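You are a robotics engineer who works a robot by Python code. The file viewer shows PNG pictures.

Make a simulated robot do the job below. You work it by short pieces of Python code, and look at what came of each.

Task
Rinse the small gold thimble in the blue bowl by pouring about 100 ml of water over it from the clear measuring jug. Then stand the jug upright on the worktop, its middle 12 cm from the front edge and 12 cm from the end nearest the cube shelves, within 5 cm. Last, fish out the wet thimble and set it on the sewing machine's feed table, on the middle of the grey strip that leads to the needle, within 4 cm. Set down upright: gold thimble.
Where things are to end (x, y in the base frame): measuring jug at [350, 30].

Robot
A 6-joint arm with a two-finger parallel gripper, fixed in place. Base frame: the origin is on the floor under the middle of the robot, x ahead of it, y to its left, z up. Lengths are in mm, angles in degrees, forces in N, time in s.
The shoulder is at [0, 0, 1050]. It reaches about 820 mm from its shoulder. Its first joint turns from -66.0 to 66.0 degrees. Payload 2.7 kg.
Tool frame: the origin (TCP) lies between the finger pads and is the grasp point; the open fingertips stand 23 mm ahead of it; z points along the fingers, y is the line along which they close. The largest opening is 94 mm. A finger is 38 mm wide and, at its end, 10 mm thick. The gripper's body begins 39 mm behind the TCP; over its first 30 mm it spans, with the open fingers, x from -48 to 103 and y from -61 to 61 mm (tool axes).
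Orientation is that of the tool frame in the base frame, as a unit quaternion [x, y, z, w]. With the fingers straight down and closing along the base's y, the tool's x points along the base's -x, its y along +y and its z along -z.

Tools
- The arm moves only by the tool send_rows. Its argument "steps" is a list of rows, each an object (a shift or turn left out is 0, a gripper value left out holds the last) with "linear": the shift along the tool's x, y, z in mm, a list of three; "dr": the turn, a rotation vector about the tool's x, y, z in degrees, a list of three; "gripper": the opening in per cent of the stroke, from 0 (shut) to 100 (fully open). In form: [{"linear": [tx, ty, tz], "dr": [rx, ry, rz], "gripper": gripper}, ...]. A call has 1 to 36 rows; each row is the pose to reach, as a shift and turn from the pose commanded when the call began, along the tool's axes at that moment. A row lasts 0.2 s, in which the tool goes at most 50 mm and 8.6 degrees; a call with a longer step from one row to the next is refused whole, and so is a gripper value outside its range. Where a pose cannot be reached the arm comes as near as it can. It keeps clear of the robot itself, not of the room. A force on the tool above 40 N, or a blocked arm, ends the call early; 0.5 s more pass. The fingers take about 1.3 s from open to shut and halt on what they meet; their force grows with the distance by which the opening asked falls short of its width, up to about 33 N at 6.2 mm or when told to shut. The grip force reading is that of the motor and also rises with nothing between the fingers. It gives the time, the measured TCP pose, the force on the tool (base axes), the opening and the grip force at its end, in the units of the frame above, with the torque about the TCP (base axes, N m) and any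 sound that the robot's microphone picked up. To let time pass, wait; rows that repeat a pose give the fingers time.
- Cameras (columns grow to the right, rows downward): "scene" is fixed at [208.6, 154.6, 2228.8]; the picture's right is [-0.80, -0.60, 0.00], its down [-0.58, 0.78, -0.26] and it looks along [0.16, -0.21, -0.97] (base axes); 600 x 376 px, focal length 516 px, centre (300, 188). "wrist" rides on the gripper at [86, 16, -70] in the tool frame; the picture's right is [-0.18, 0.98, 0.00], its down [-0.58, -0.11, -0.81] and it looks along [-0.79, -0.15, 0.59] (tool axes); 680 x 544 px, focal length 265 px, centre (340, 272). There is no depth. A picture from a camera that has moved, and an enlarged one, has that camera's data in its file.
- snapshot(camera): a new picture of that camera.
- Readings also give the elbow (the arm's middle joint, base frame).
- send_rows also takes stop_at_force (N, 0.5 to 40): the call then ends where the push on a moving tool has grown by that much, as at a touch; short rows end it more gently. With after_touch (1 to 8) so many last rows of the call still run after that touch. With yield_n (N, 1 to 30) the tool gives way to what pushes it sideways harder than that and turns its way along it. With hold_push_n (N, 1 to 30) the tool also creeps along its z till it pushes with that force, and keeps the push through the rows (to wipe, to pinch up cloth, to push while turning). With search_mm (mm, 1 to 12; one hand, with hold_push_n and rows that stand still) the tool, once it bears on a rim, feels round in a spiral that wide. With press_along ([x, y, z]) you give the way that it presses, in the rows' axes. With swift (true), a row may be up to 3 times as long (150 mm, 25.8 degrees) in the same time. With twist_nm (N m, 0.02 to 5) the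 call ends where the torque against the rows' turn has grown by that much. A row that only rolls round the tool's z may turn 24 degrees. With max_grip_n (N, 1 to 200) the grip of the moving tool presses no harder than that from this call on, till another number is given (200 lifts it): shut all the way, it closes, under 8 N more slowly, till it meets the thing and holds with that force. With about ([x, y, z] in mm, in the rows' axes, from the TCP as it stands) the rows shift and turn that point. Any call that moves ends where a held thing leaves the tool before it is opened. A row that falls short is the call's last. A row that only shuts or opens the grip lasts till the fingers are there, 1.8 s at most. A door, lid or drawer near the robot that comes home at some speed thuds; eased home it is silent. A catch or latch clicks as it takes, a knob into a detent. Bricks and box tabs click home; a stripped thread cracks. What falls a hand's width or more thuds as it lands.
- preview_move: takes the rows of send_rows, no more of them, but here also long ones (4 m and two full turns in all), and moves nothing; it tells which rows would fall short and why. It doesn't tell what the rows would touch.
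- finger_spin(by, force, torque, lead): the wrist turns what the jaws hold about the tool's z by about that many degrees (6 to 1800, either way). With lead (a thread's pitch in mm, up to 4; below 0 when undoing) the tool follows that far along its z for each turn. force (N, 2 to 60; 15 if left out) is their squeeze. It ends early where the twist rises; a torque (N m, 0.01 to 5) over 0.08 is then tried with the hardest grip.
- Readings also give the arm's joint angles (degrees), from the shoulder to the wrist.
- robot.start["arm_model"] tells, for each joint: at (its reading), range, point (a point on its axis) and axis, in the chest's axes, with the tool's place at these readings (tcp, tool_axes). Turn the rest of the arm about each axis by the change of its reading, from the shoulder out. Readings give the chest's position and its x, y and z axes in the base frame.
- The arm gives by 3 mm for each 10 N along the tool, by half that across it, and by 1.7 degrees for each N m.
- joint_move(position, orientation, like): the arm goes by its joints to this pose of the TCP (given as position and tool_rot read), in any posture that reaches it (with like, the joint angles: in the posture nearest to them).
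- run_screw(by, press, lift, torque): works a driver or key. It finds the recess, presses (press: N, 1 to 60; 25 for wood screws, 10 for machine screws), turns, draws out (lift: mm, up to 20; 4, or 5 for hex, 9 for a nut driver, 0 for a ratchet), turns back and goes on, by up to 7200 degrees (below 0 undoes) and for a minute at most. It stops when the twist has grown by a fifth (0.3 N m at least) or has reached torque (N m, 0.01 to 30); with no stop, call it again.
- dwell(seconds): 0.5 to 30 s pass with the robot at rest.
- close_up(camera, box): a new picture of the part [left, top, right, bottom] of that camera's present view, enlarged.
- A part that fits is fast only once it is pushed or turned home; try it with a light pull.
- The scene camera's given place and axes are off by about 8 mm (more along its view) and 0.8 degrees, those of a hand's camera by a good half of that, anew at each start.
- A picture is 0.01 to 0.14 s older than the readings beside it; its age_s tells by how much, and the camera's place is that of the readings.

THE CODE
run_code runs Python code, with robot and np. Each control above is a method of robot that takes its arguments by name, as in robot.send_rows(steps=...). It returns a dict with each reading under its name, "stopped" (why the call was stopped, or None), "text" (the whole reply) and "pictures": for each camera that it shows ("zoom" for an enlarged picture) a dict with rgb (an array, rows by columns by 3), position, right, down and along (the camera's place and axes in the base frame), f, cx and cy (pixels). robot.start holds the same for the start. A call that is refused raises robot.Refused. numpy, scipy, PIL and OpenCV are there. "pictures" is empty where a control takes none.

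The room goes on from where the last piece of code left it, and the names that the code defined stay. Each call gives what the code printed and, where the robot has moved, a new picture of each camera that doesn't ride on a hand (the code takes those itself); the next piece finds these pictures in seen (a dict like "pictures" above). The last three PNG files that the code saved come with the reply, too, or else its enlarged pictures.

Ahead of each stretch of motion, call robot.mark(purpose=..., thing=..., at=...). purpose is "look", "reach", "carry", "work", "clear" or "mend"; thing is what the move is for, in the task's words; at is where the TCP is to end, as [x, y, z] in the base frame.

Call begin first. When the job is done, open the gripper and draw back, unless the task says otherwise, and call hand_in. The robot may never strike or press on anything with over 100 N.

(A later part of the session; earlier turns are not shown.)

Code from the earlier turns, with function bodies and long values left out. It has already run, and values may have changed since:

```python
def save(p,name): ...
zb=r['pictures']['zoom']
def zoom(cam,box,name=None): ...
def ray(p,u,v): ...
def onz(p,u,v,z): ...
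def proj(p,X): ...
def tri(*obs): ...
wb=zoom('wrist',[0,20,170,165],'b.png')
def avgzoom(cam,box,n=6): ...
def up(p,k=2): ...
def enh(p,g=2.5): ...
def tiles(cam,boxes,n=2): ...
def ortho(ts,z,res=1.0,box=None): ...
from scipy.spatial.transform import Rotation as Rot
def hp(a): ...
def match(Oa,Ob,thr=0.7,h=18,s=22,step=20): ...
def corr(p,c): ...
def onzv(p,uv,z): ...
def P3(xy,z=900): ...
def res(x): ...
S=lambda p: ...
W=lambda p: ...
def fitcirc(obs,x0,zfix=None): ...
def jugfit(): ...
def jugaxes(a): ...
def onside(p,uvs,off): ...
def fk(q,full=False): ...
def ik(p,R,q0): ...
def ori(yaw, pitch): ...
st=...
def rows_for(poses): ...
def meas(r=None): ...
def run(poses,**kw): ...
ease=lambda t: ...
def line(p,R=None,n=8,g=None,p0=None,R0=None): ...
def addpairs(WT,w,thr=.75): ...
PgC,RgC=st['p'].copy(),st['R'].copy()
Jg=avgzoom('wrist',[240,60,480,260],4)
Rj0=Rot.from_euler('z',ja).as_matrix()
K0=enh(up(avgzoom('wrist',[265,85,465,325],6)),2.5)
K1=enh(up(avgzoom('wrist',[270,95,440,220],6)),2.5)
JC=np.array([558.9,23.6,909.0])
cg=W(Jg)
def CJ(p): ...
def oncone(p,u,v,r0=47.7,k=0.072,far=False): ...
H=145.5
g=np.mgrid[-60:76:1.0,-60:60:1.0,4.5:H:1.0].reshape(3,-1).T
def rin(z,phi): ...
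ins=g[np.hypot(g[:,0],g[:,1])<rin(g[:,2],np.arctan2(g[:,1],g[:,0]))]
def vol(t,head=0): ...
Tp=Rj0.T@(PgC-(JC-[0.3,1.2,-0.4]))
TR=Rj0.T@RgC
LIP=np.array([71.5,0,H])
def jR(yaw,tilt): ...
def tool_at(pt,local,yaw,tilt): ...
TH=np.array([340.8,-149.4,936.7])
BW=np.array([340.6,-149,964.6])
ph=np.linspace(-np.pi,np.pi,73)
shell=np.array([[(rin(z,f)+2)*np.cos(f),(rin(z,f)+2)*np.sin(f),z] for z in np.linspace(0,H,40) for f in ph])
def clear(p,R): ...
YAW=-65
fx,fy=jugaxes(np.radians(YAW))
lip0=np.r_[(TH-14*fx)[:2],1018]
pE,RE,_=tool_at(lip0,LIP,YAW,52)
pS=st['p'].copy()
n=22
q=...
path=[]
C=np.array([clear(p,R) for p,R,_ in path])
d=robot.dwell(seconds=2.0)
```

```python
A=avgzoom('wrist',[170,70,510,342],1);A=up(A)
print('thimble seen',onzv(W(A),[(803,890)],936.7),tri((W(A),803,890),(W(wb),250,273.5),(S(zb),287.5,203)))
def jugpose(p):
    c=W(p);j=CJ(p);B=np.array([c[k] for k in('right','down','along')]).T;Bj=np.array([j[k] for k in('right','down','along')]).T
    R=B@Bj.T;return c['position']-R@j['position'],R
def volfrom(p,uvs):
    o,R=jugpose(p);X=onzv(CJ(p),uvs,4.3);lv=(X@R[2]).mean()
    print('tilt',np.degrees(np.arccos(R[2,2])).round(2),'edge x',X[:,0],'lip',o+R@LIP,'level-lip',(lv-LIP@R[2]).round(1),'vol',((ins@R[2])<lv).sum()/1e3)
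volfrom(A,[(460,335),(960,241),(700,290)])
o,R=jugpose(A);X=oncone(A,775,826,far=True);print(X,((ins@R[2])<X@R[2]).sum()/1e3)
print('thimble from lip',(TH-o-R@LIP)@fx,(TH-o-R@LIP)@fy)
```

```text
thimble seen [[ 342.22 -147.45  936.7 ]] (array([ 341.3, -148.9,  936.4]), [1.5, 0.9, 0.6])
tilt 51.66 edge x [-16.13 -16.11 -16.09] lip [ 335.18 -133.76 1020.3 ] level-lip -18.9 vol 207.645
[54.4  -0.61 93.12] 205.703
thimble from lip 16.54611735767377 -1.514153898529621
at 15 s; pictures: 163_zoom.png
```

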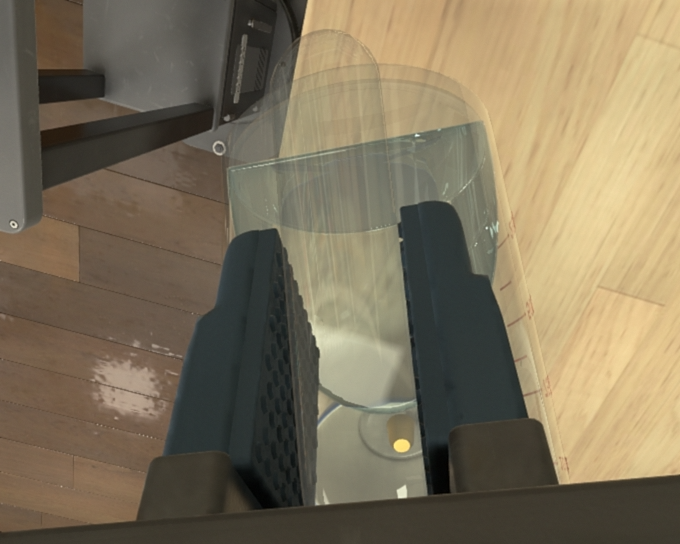

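```python
lipxy=(TH-12*fx-1.0*fy)[:2]
def lipz(t):return np.interp(t,[52,58,62,66,70],[1018,1004,996,991,988])
def pour_pose(t):return tool_at(np.r_[lipxy,lipz(t)],LIP,YAW,t)
robot.mark(purpose='work',thing='measuring jug',at=pour_pose(69)[0].tolist())
r=run([pour_pose(t) for t in (53,55,57,59,60.5,62,63,64,64.8,65.5,66)])
BOX=[170,70,510,342]
A1=up(zoom('wrist',BOX));A2=up(zoom('wrist',[320,255,405,325]))
save(enh(A1,2),'a.png');save(enh(A2,1.5),'b.png')
```

```text
time: 17.3
position: [289.9, -39.6, 1122.8]
tool_rot: [0.511, 0.802, 0.167, -0.261]
force: [-0.2, -0.3, -4.8]
ft_torque: [0.03, 0.01, -0.01]
grip_width: 22.0
grasp_force: 32.8
joint angles: [14.6, 4.5, 0.0, 105.8, 27.1, 94.1, 46.3]
elbow: [51.0, -13.8, 1367.4]
joints allow a turn about the tool's z of: [120.0, -210.0]
chest position: [0.3, 0.1, 1049.6]
chest axes: [[1.0, 0.0, 0.0], [0.0, 1.0, 0.0], [0.0, 0.0, 1.0]]
err [2.1 1.2 0.2] [ 0.11 -0.02 -0.03]
at 18 s; pictures: scene, a.png, b.png
```

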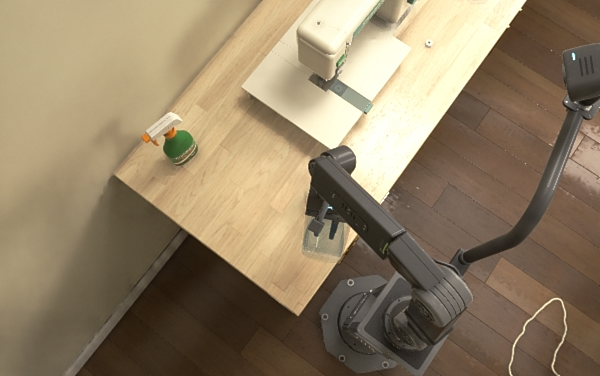

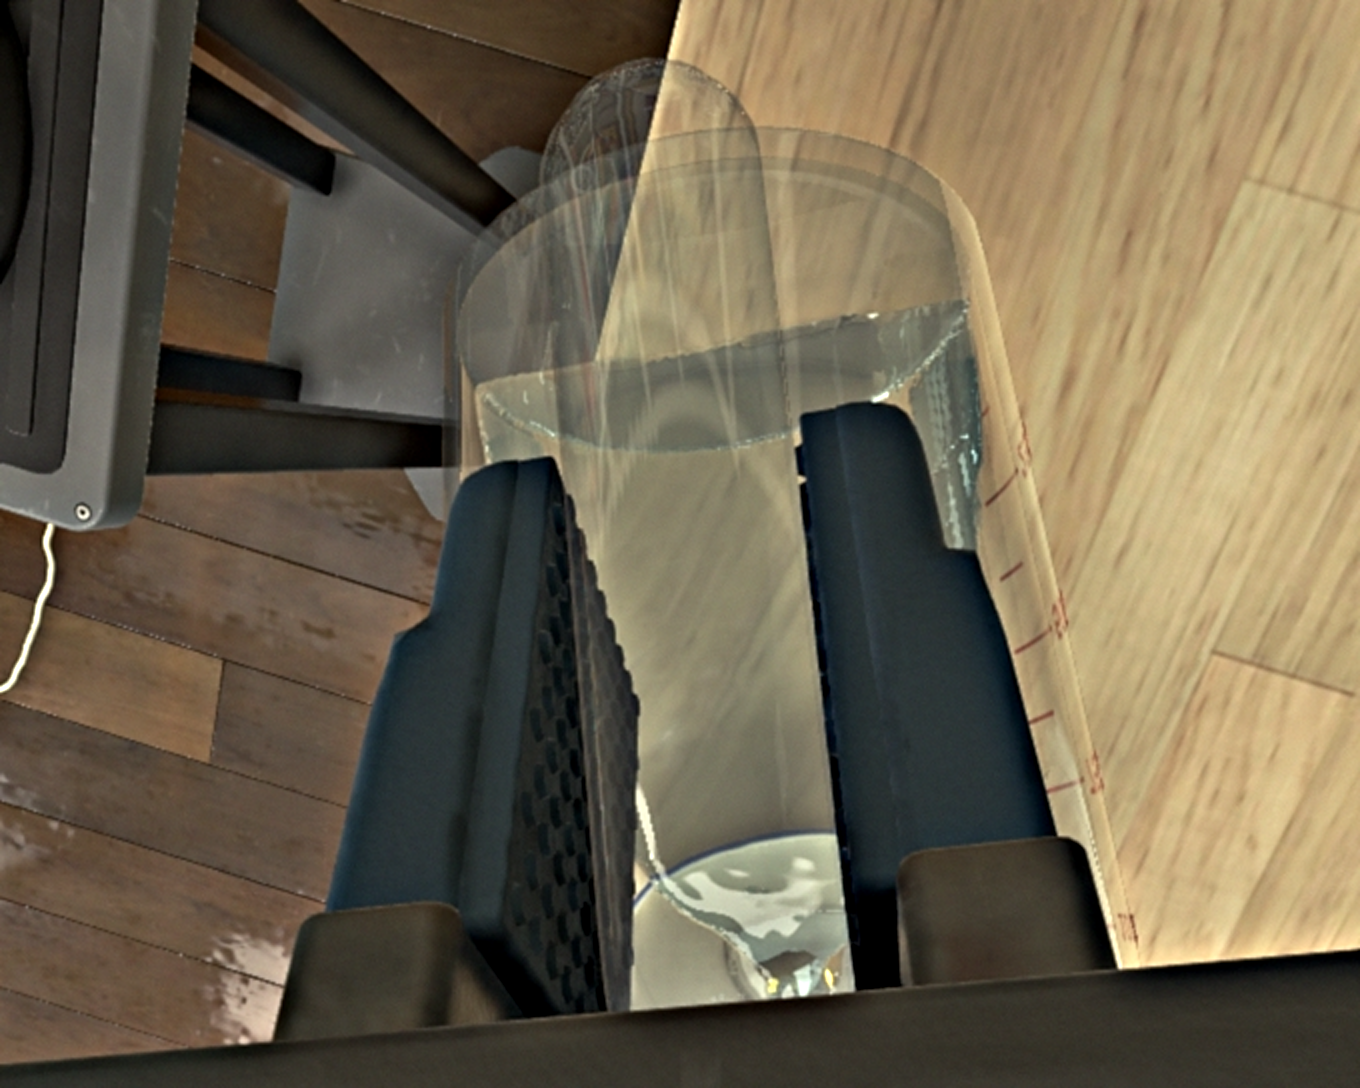

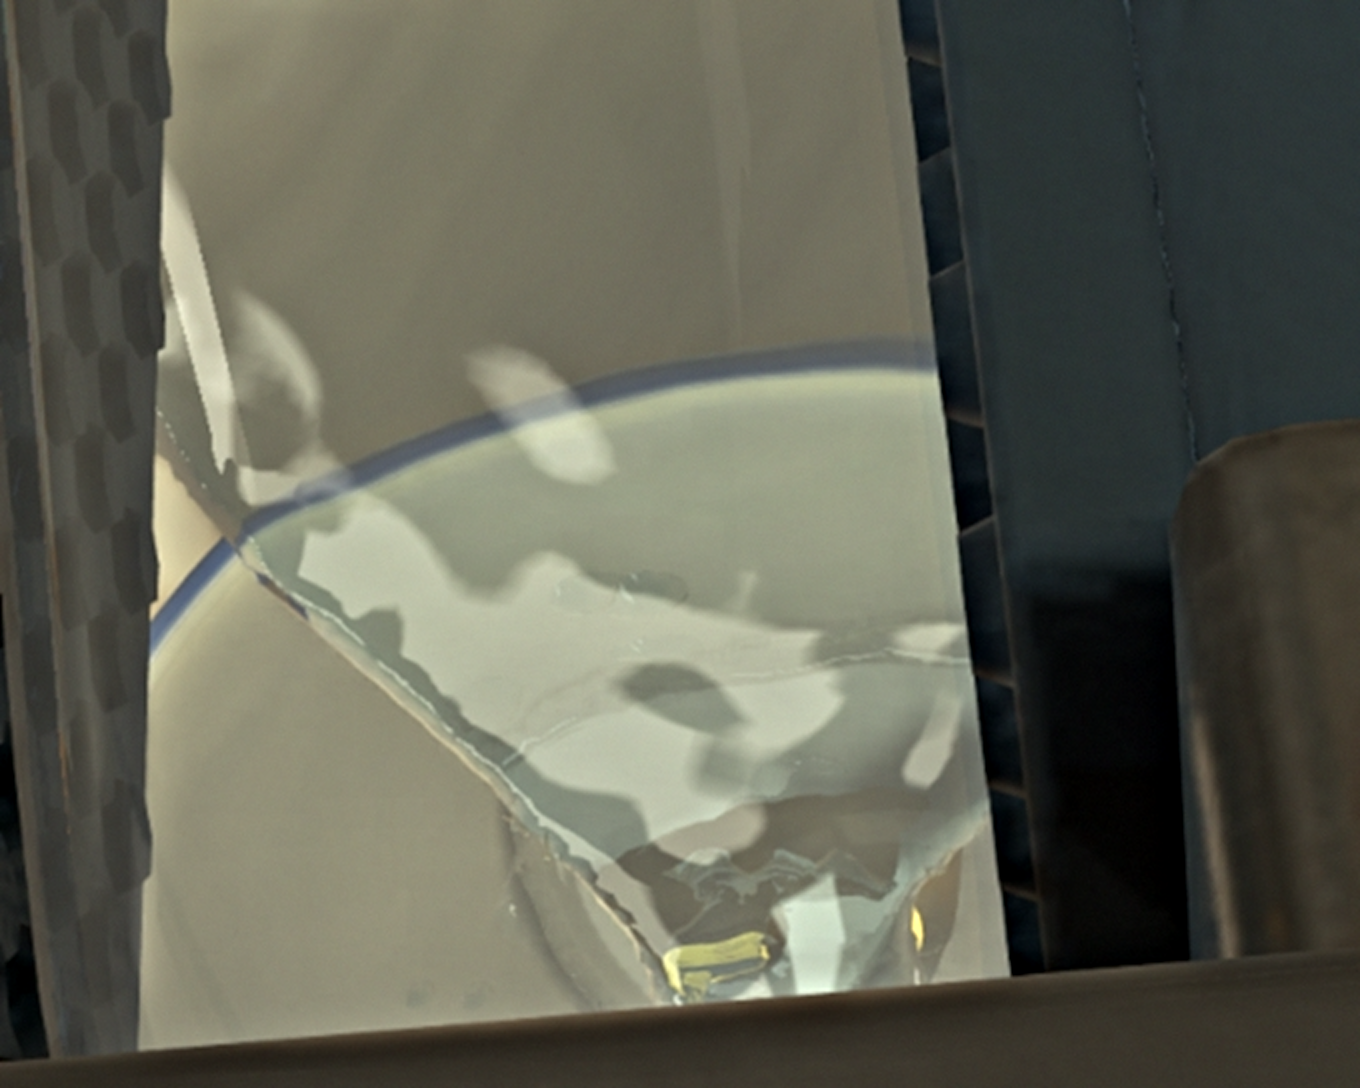

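```python
A3=up(zoom('wrist',BOX));A4=up(zoom('wrist',[320,255,405,325]))
save(enh(A3,2),'a.png');save(enh(A4,1.5),'b.png')
volfrom(A1,[(480,383),(968,300),(720,348)])
print(proj(W(A4),TH))
```

```text
tilt 65.81 edge x [0.67 2.38 3.57] lip [ 337.39 -138.92  993.84] level-lip 5.3 vol 183.677
[811.4  923.74]
at 21 s; pictures: a.png, b.png
```

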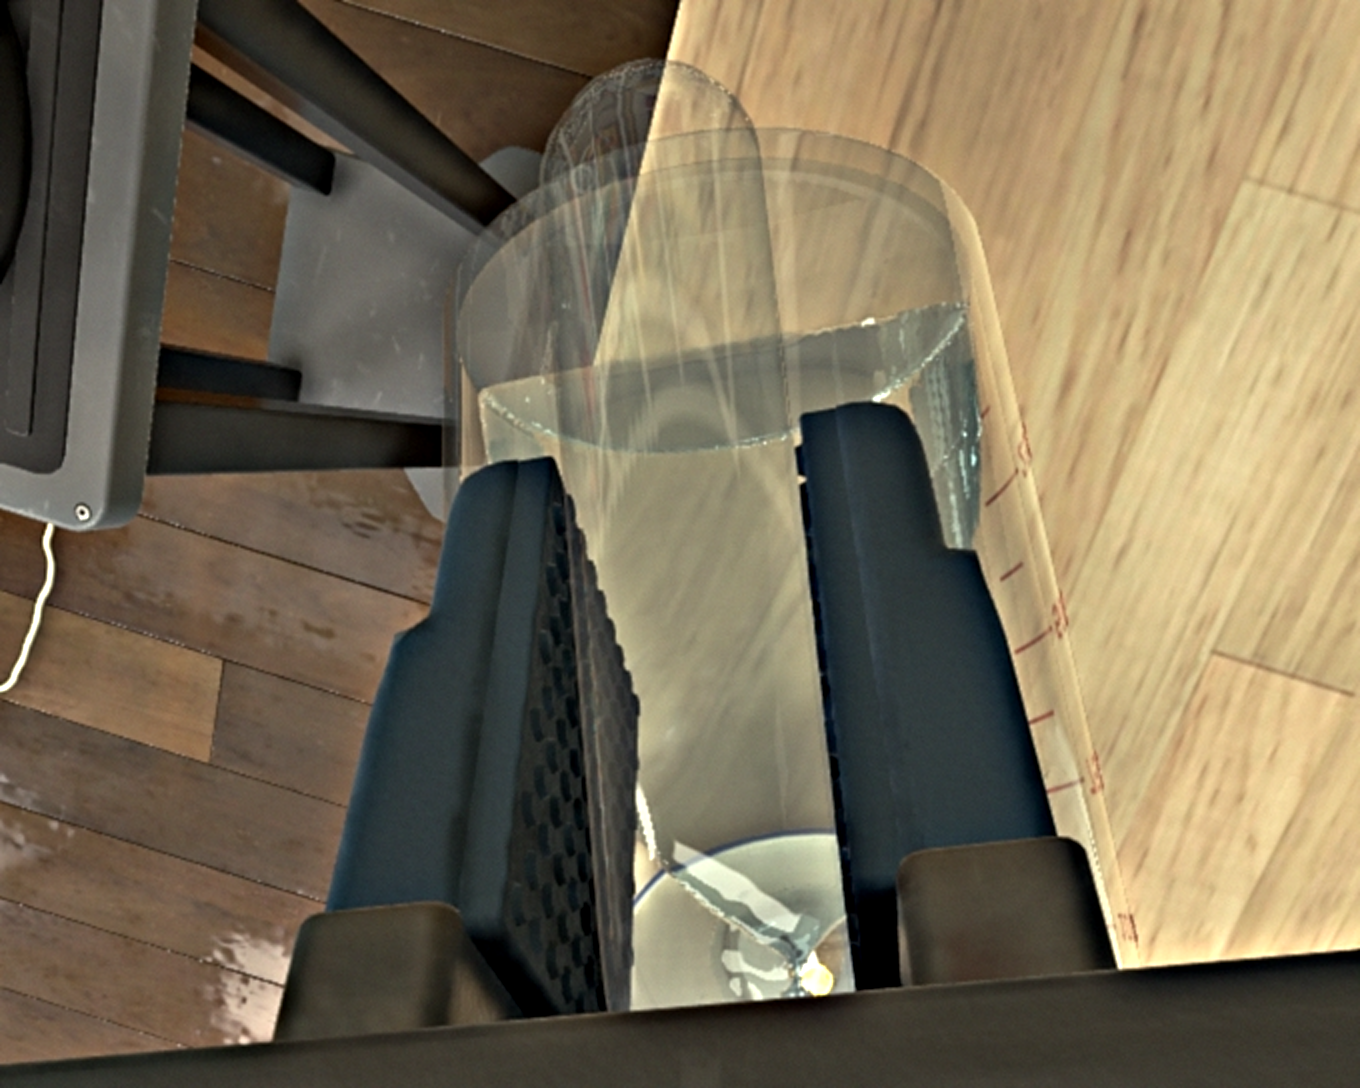

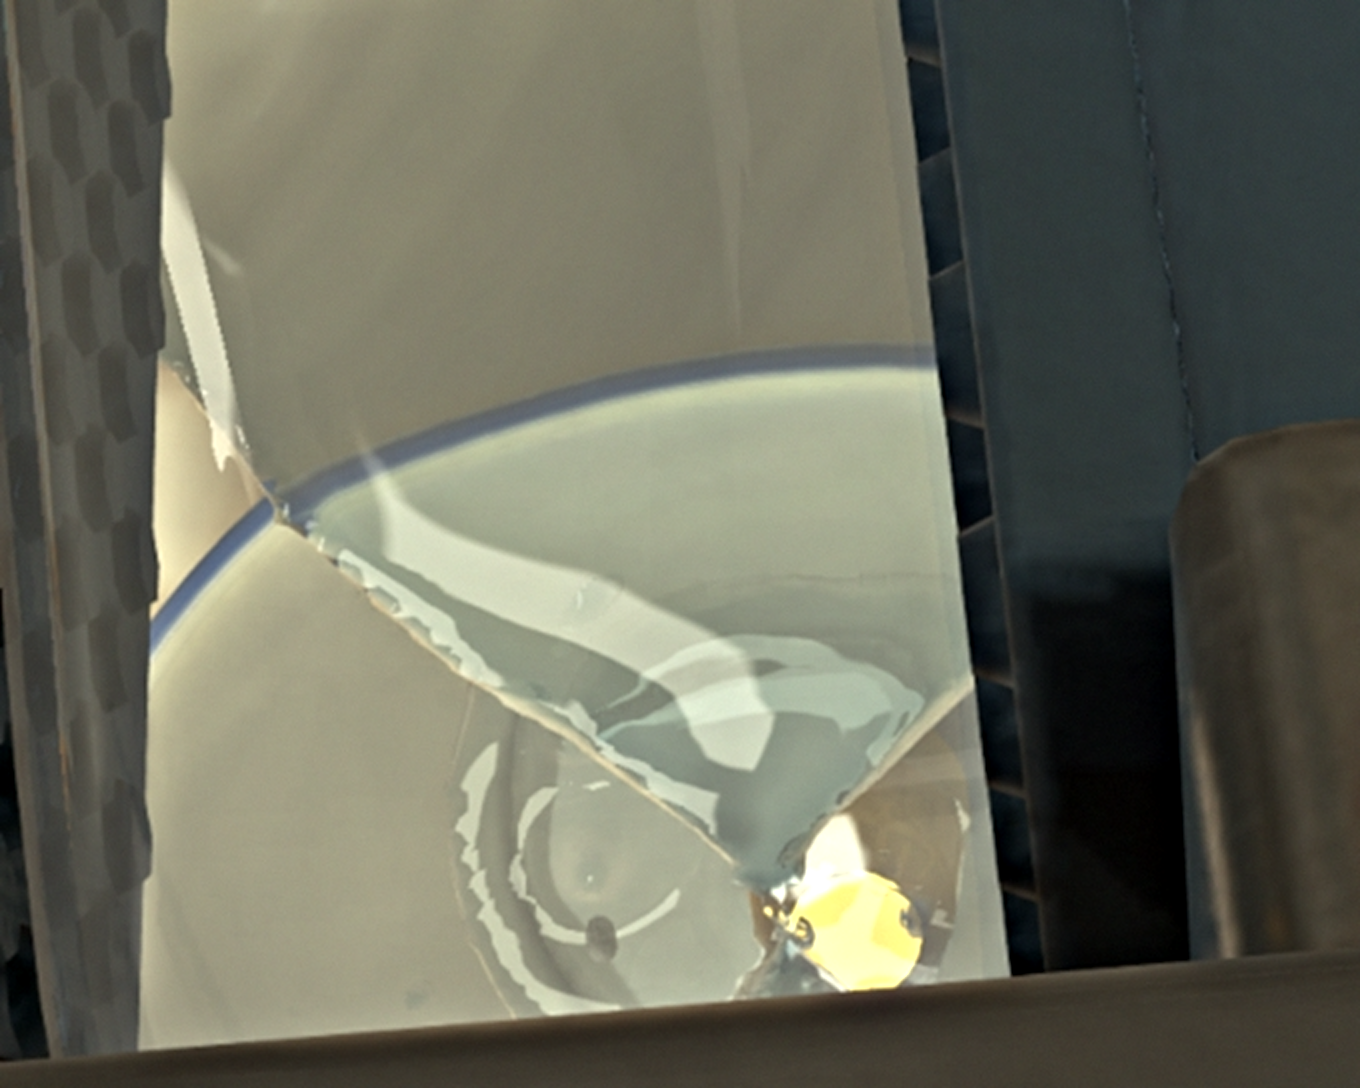

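```python
volfrom(A3,[(483,390),(965,304),(720,345),(600,365),(850,322)])
T2=onzv(W(A4),[(860,930)],936.7)[0];o,R=jugpose(A4);L=o+R@LIP
print(T2,(T2-L)@fx,(T2-L)@fy,'lip px',proj(W(A4),L),'fall line px',[proj(W(A4),np.r_[(L+k*fx)[:2],936.7]).round() for k in (0,5,10,15,20)])
Ls=onzv(W(A4),[(770,885)],L[2])[0];print('spout seen',Ls,(T2-Ls)@fx,(T2-Ls)@fy)
A5=up(zoom('wrist',[275,100,425,220]));A6=up(zoom('wrist',[335,280,395,328]))
save(enh(A5,2),'a.png');save(enh(A6,1.5),'b.png')
```

```text
tilt 65.79 edge x [3.38 3.55 2.52 1.96 2.64] lip [ 337.51 -138.9   993.9 ] level-lip 4.7 vol 177.445
[ 344.42 -148.67  936.7 ] 11.765798402601682 2.139193331283752 lip px [ 818.95 1192.31] fall line px [array([814., 792.]), array([822., 852.]), array([829., 912.]), array([837., 970.]), array([ 844., 1029.])]
spout seen [ 328.03 -119.87  993.9 ] 33.03774501337487 2.682102564806858
at 24 s; pictures: a.png, b.png
```

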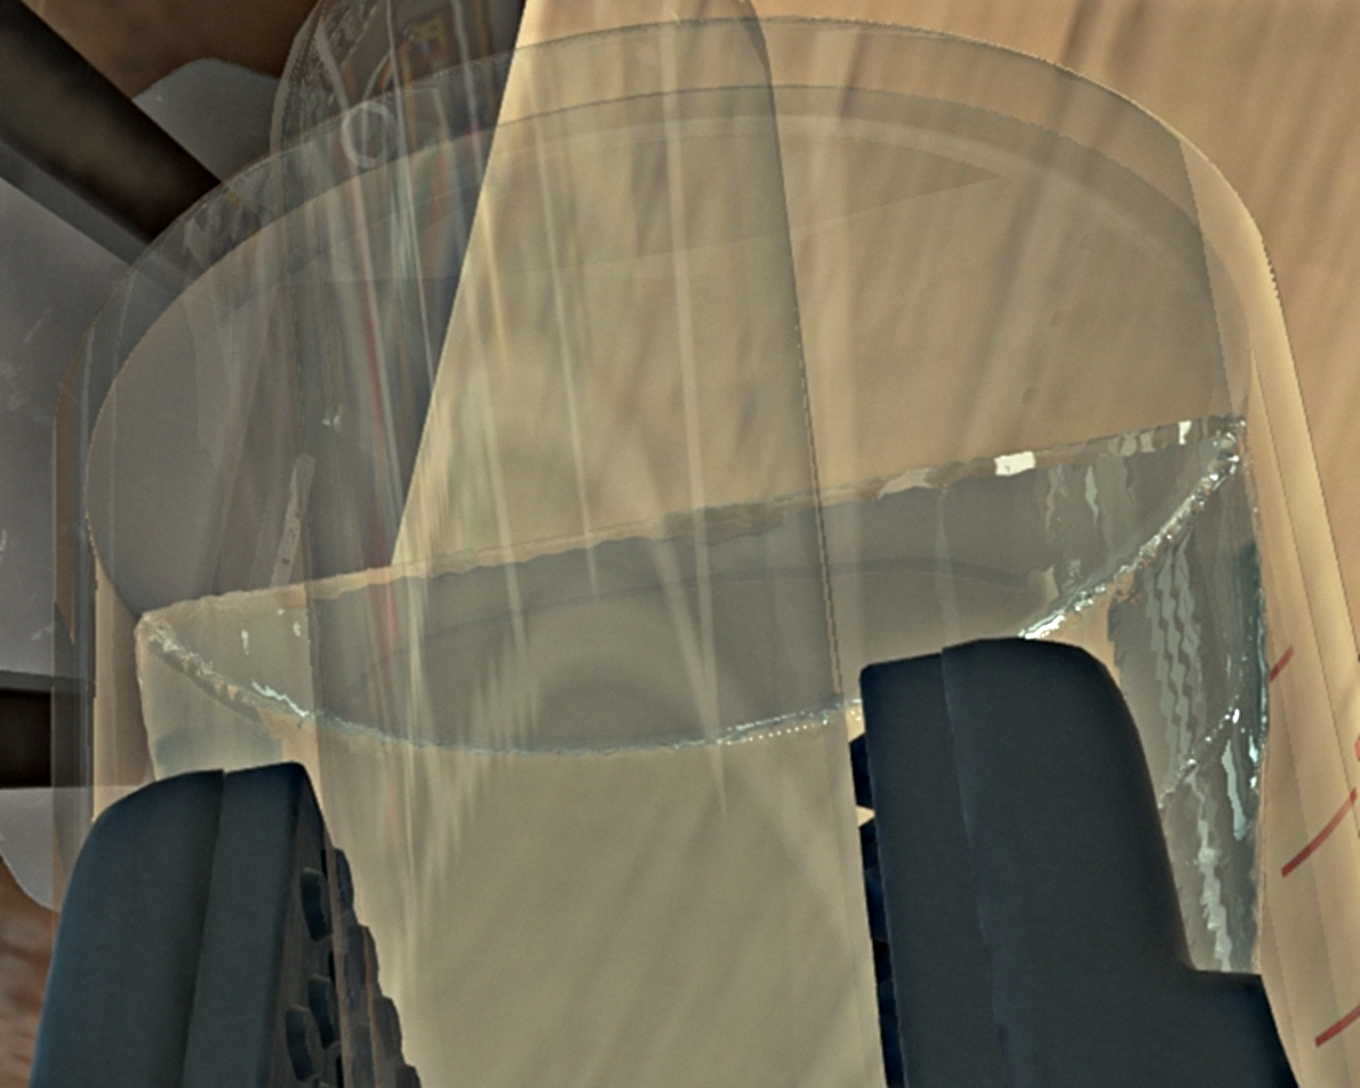

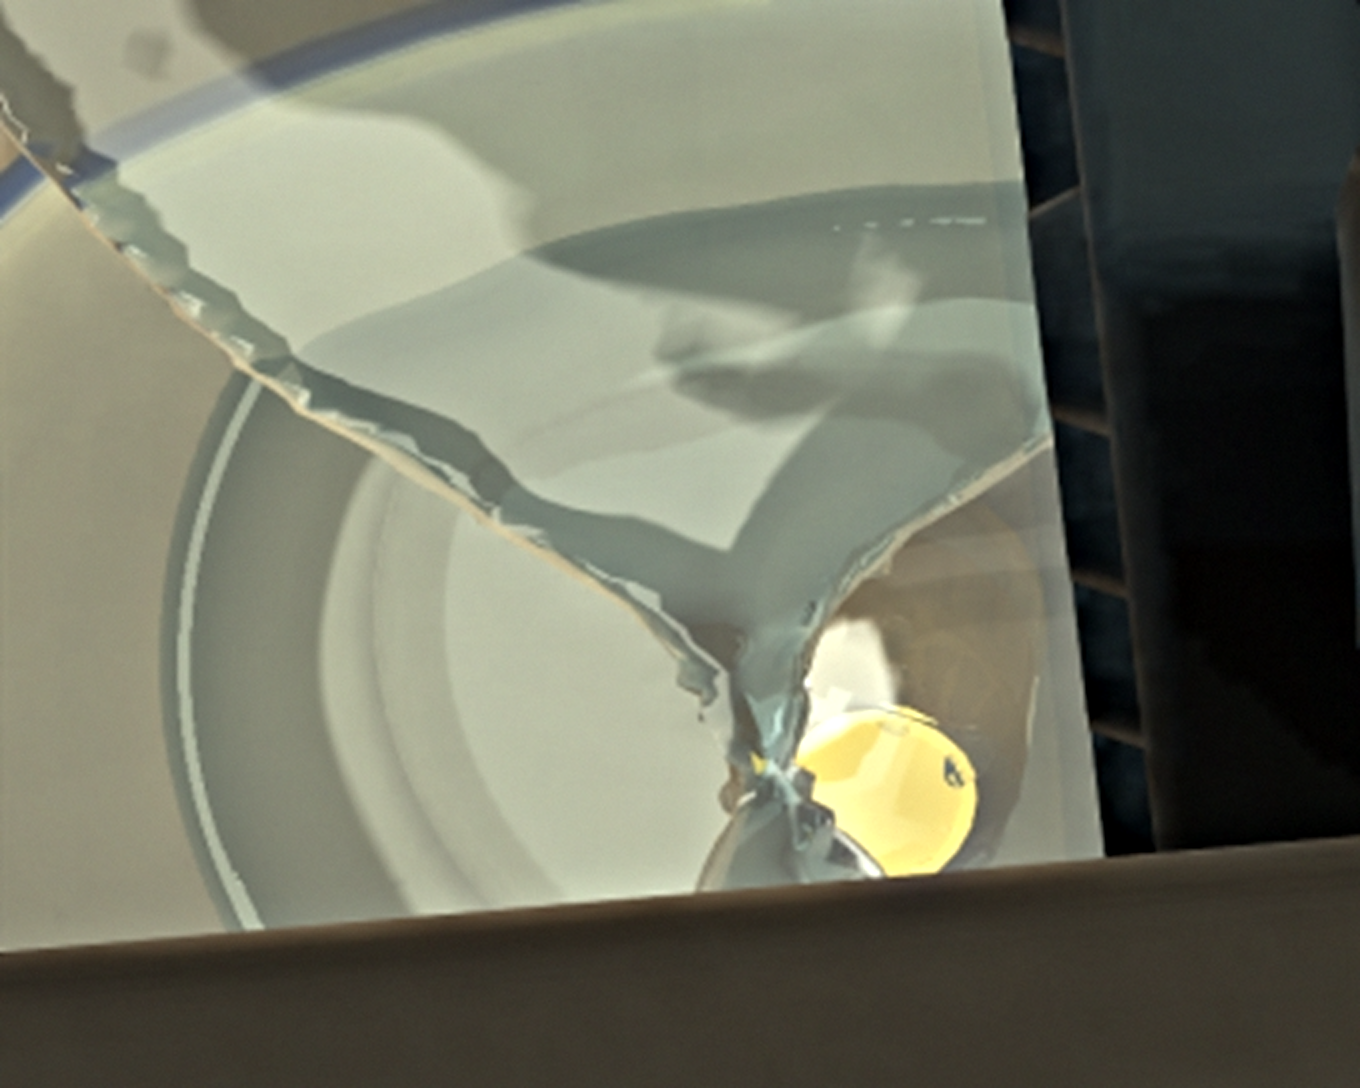

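```python
volfrom(A5,[(145,612),(1242,415),(390,566),(700,510),(1000,455)])
CR=oncone(A4,770,885,far=True);print(CR)
def vol2(t,head=0):
    t=np.radians(t);nn=np.array([-np.sin(t),0,np.cos(t)]);return ((ins@nn)<CR@nn+head).sum()/1e3
for t in (65.8,67,68,69,70,71,72,73,74):print(t,[round(vol2(t,h)) for h in (0,.5,1,2)])
A7=up(zoom('wrist',[275,100,425,220]));save(enh(A7,2),'a.png')
```

```text
tilt 65.79 edge x [3.47 3.45 3.15 3.1  2.93] lip [ 337.51 -138.9   993.9 ] level-lip 4.4 vol 173.392
[ 56.76  -0.1  125.85]
65.8 [184, 190, 196, 207]
67 [168, 174, 179, 190]
68 [155, 160, 166, 177]
69 [142, 147, 153, 164]
70 [130, 135, 140, 151]
71 [118, 123, 128, 138]
72 [107, 111, 116, 126]
73 [96, 100, 105, 115]
74 [85, 90, 94, 104]
at 28 s; pictures: a.png
```

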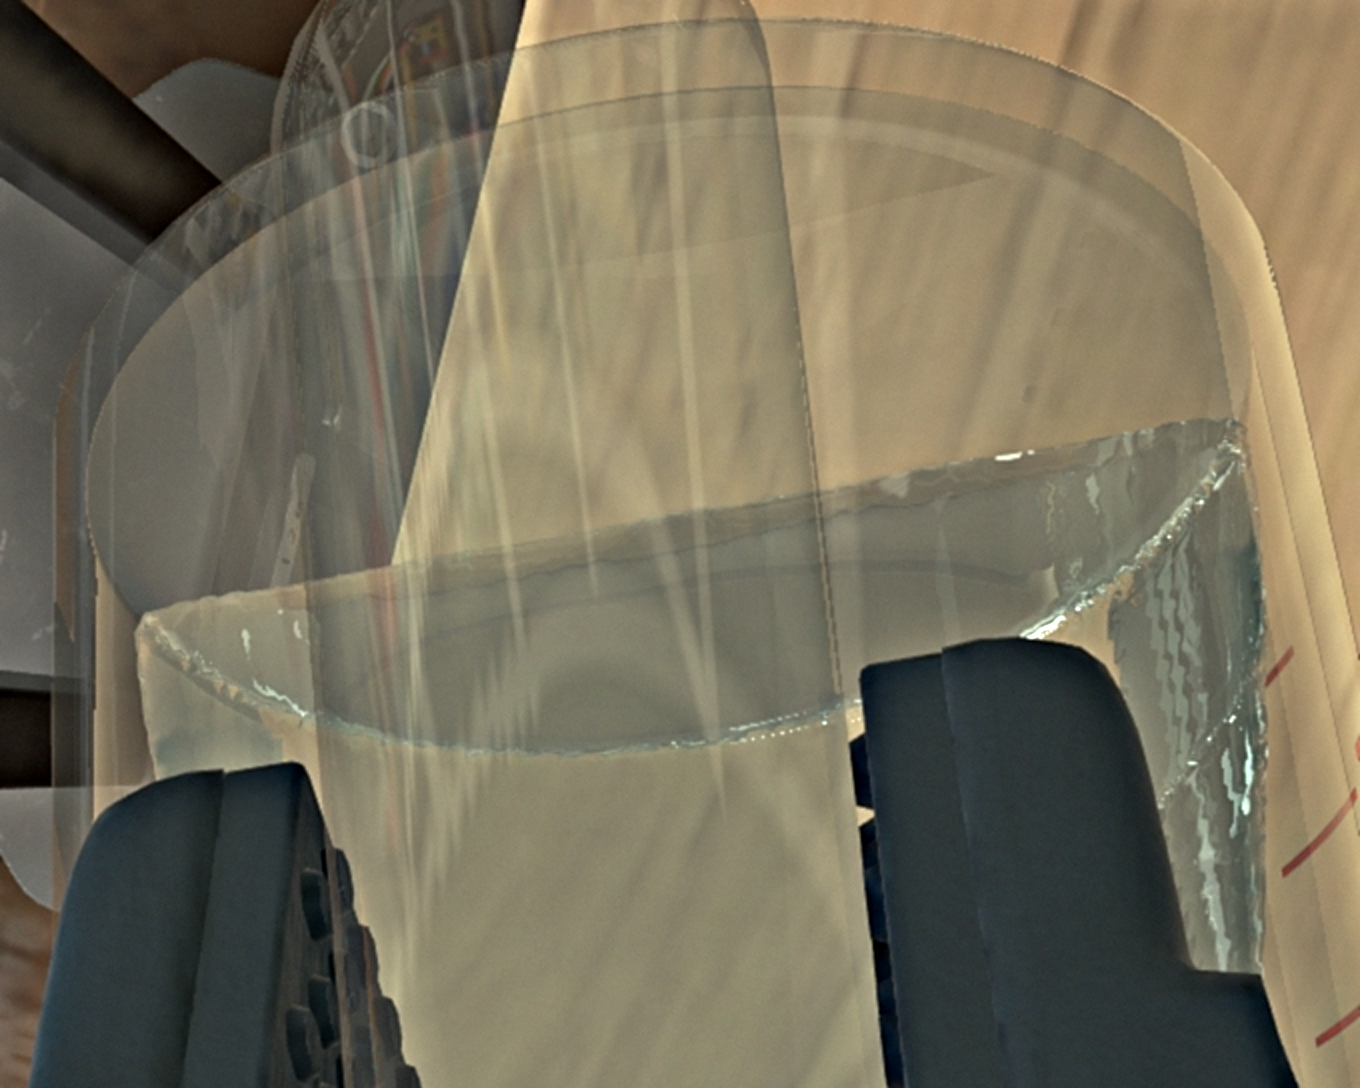

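```python
l_old=lipxy.copy();l_new=l_old+(2.5*fy-3*fx)[:2]
path=[]
for i,t in enumerate(np.linspace(66,71.7,19)[1:]):
    lipxy=l_old+(l_new-l_old)*min((i+1)/3,1);path.append(pour_pose(t))
robot.mark(purpose='work',thing='measuring jug',at=path[-1][0].tolist())
r=run(path)
A8=up(zoom('wrist',[325,272,395,328]));save(enh(A8,1.5),'b.png')
d=robot.dwell(seconds=2.0);print(d['mean force']);st['r']=d
A9=up(zoom('wrist',[275,100,425,220]));save(enh(A9,2),'a.png')
A10=up(zoom('wrist',[325,272,395,328]));save(enh(A10,1.5),'c.png')
```

```text
time: 31.6
position: [296.7, -48.0, 1129.3]
tool_rot: [0.501, 0.789, 0.192, -0.299]
force: [0.0, 1.1, -3.1]
ft_torque: [-0.03, 0.0, -0.02]
grip_width: 21.9
grasp_force: 32.7
joint angles: [17.3, 7.7, 0.0, 102.1, 30.1, 99.5, 44.7]
elbow: [68.7, -21.0, 1362.2]
joints allow a turn about the tool's z of: [120.0, -210.0]
chest position: [0.3, 0.1, 1049.6]
chest axes: [[1.0, 0.0, 0.0], [0.0, 1.0, 0.0], [0.0, 0.0, 1.0]]
err [ 2.1  1.3 -0.5] [ 0.02 -0.2   0.1 ]
[0.11, 0.04, -2.77]
at 36 s; pictures: scene, b.png, a.png, c.png
```

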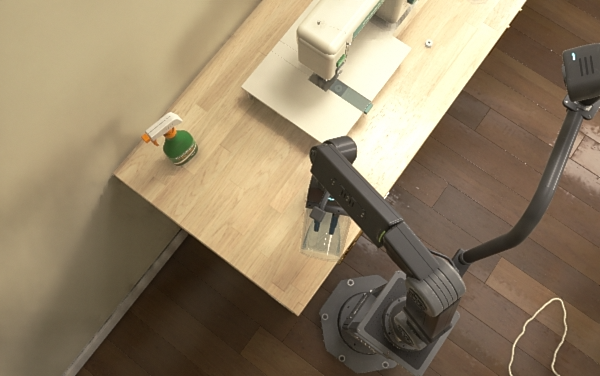

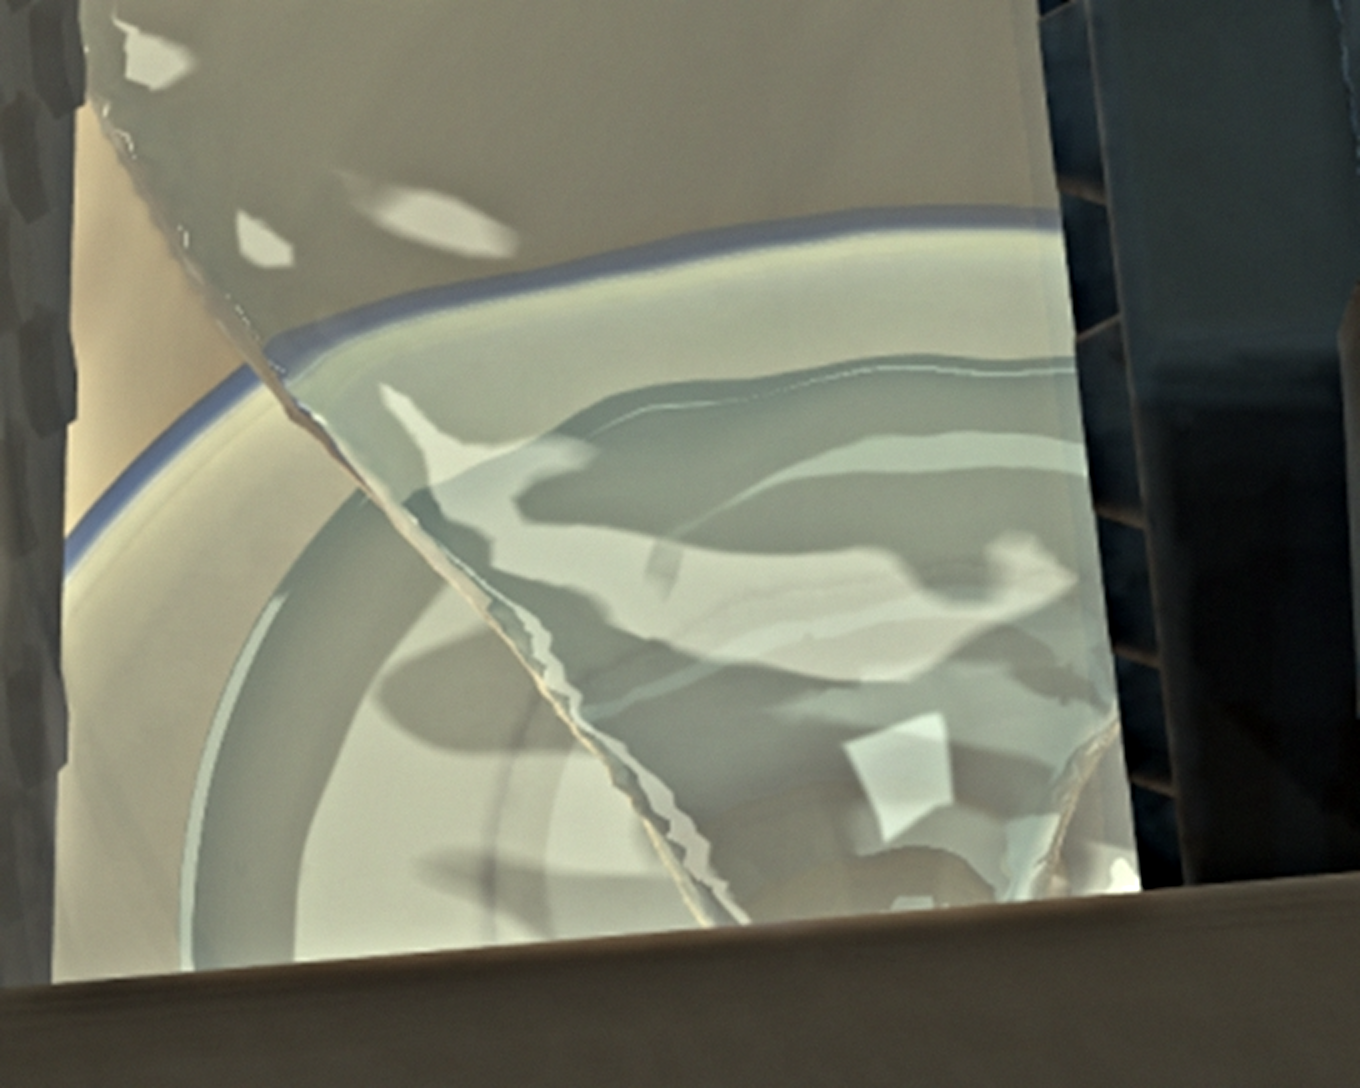

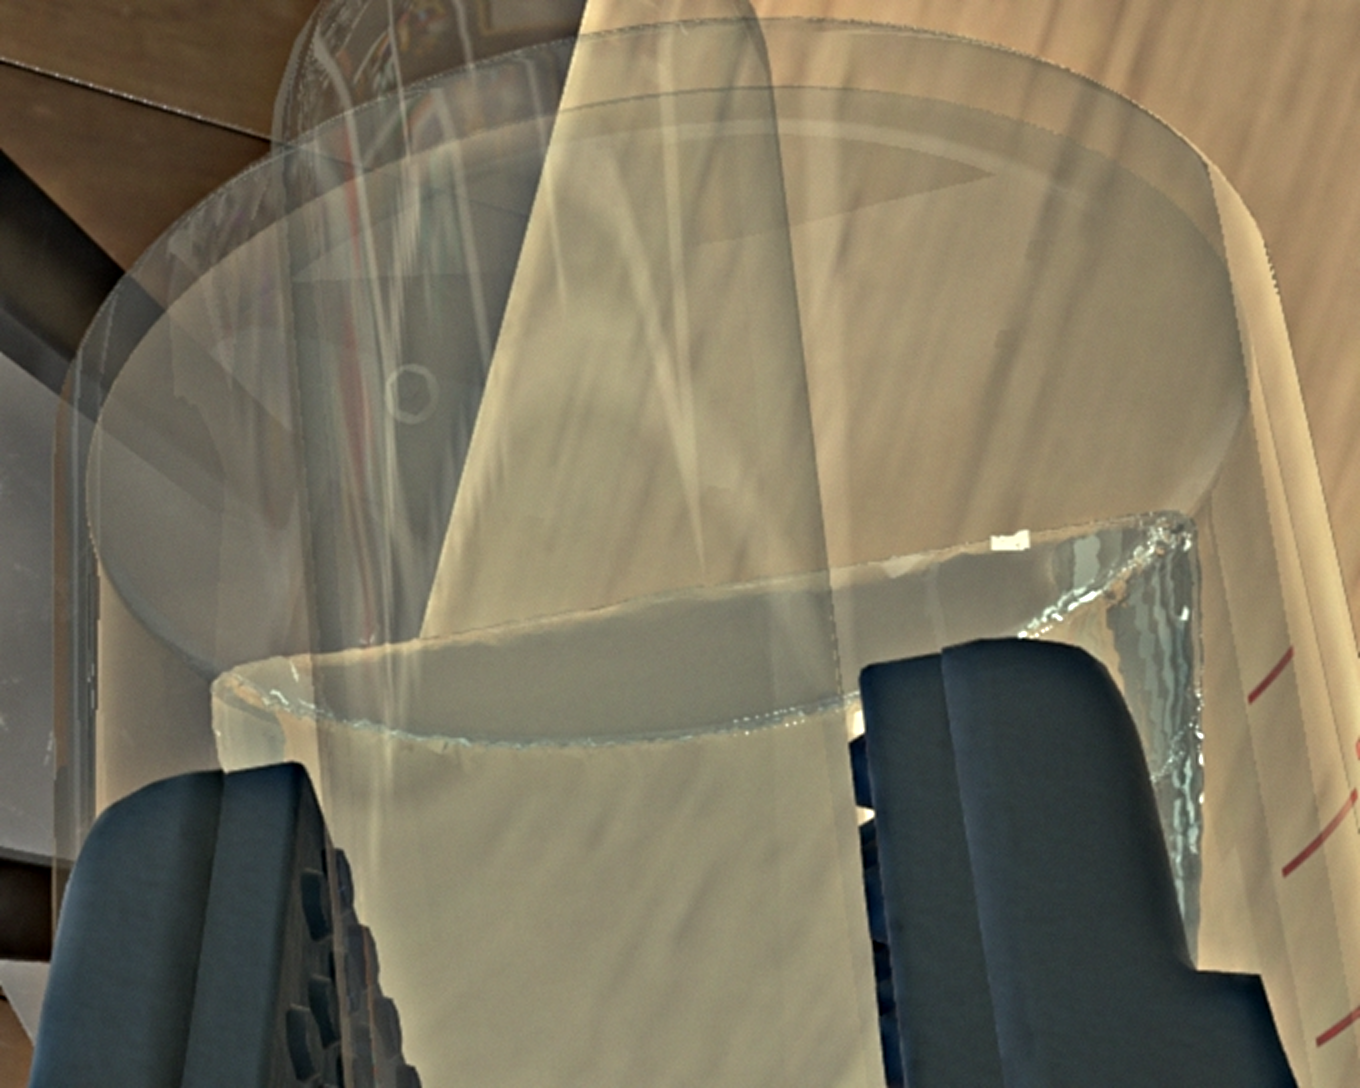

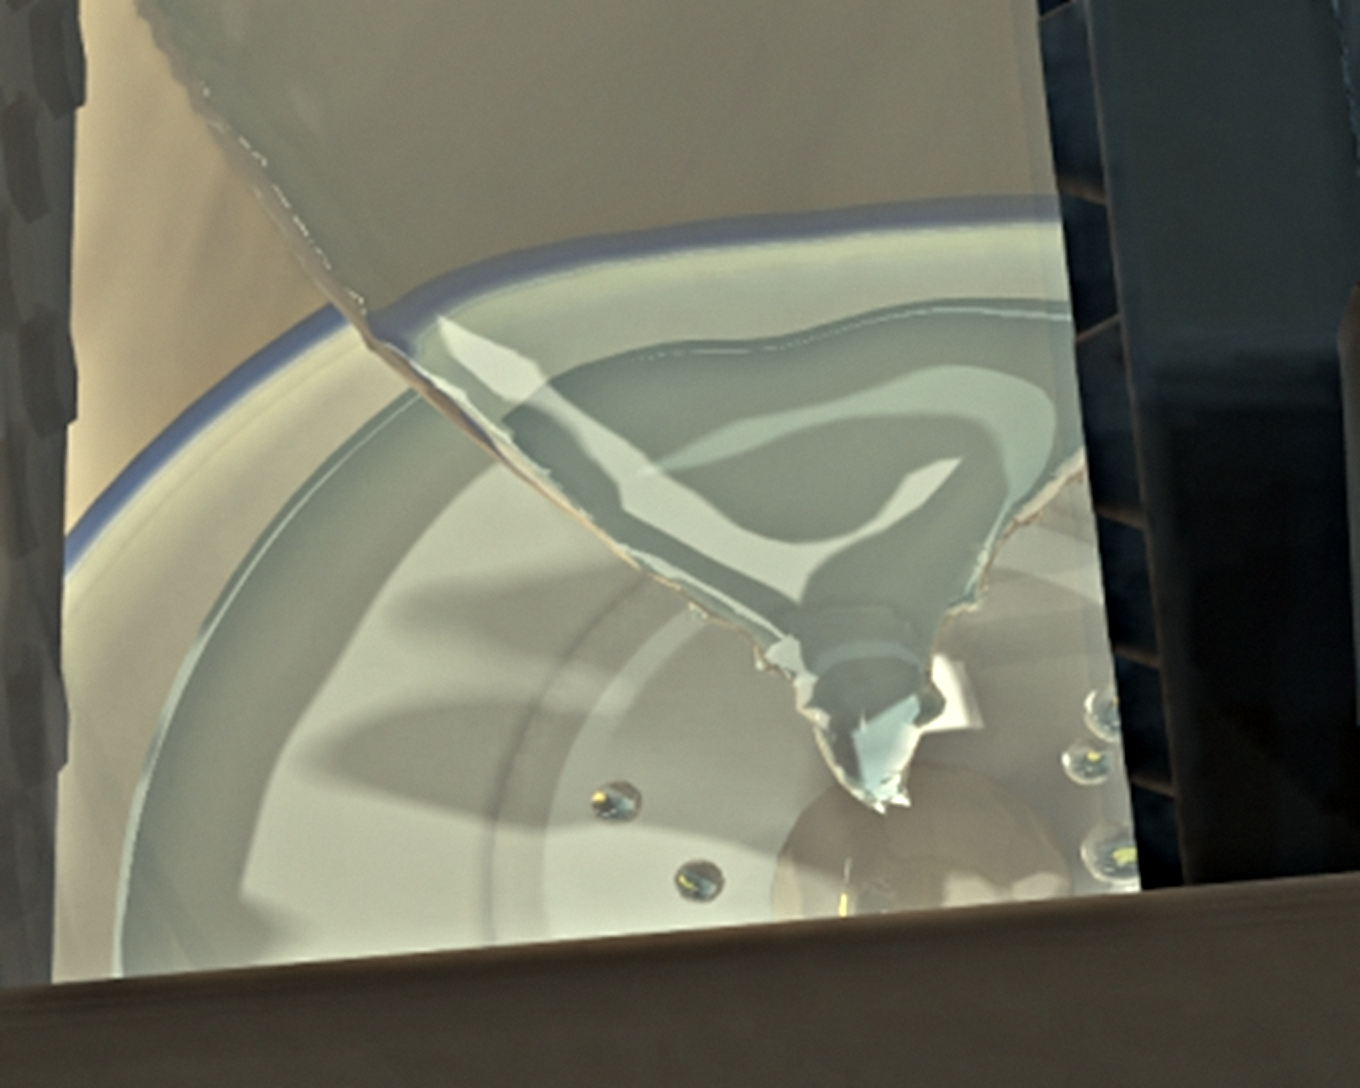

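```python
volfrom(A9,[(260,660),(420,638),(700,590),(1000,535),(1150,514)])
print('bowl centre check',[np.hypot(*(x[:2]-BW[:2])).round(1) for x in onzv(W(A10),[(66,530),(190,405),(330,303)],964.6)])
for z in (930,933,936,939,942):
    X=onzv(W(A10),[(112,950),(140,770),(240,560),(410,390)],z);print(z,np.hypot(X[:,0]-BW[0],X[:,1]-BW[1]))
for z in (920,923,926):
    X=onzv(W(A6),[(162,650),(185,480),(235,925)],z);print(z,np.hypot(X[:,0]-BW[0],X[:,1]-BW[1]))
save(enh(up(zoom('wrist',[200,100,500,340])),1.5),'a.png')
```

```text
tilt 71.42 edge x [15.02 16.08 16.24 15.79 16.68] lip [ 337.88 -135.29  990.63] level-lip 7.7 vol 112.777
bowl centre check [np.float64(57.5), np.float64(57.7), np.float64(58.1)]
930 [47.81 46.71 45.71 44.92]
933 [47.27 46.51 45.91 45.45]
936 [46.77 46.34 46.13 45.99]
939 [46.3  46.21 46.38 46.55]
942 [45.87 46.11 46.65 47.12]
920 [35.9  35.31 37.32]
923 [35.51 35.36 36.25]
926 [35.19 35.46 35.23]
at 39 s; pictures: a.png
```

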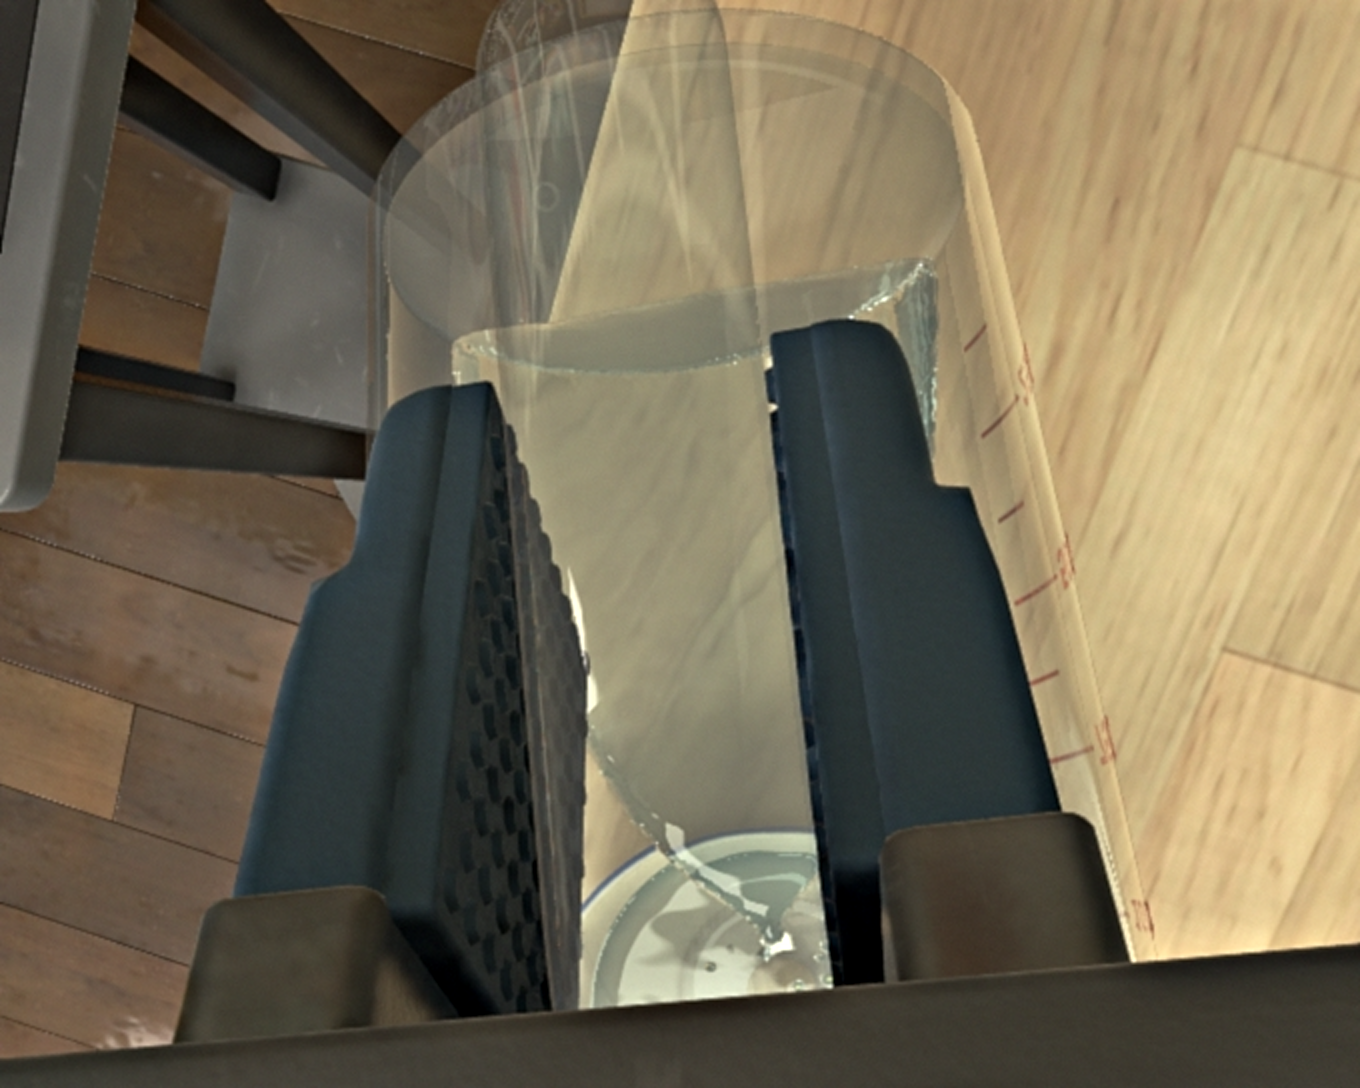

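```python
path=[pour_pose(t) for t in (72.1,72.4,72.5,72.55,72.6,72.6,72.5,71.5,69,65.5,61,56,52)]
print(np.array([clear(p,R) for p,R,_ in path]).min(0))
robot.mark(purpose='work',thing='measuring jug',at=path[-1][0].tolist())
r=run(path)
```

```text
[ 36.  21. 117.]
time: 42.5
position: [279.0, -9.4, 1119.3]
tool_rot: [0.527, 0.828, 0.104, -0.162]
force: [1.0, 0.1, -2.4]
ft_torque: [0.07, 0.01, 0.01]
grip_width: 21.9
grasp_force: 32.8
joint angles: [4.2, -4.3, 0.0, 113.3, 19.3, 82.6, 56.2]
elbow: [2.5, -1.1, 1372.3]
joints allow a turn about the tool's z of: [110.0, -220.0]
chest position: [0.3, 0.1, 1049.6]
chest axes: [[1.0, 0.0, 0.0], [0.0, 1.0, 0.0], [0.0, 0.0, 1.0]]
err [ 2.3  1.7 -0.1] [0.21 0.01 0.03]
at 43 s; pictures: scene
```

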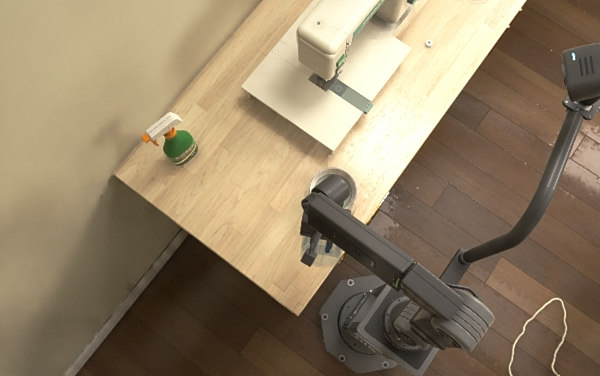

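```python
A11=up(avgzoom('wrist',BOX,2));save(enh(A11,2),'a.png')
```

```text
at 43 s; pictures: a.png
```

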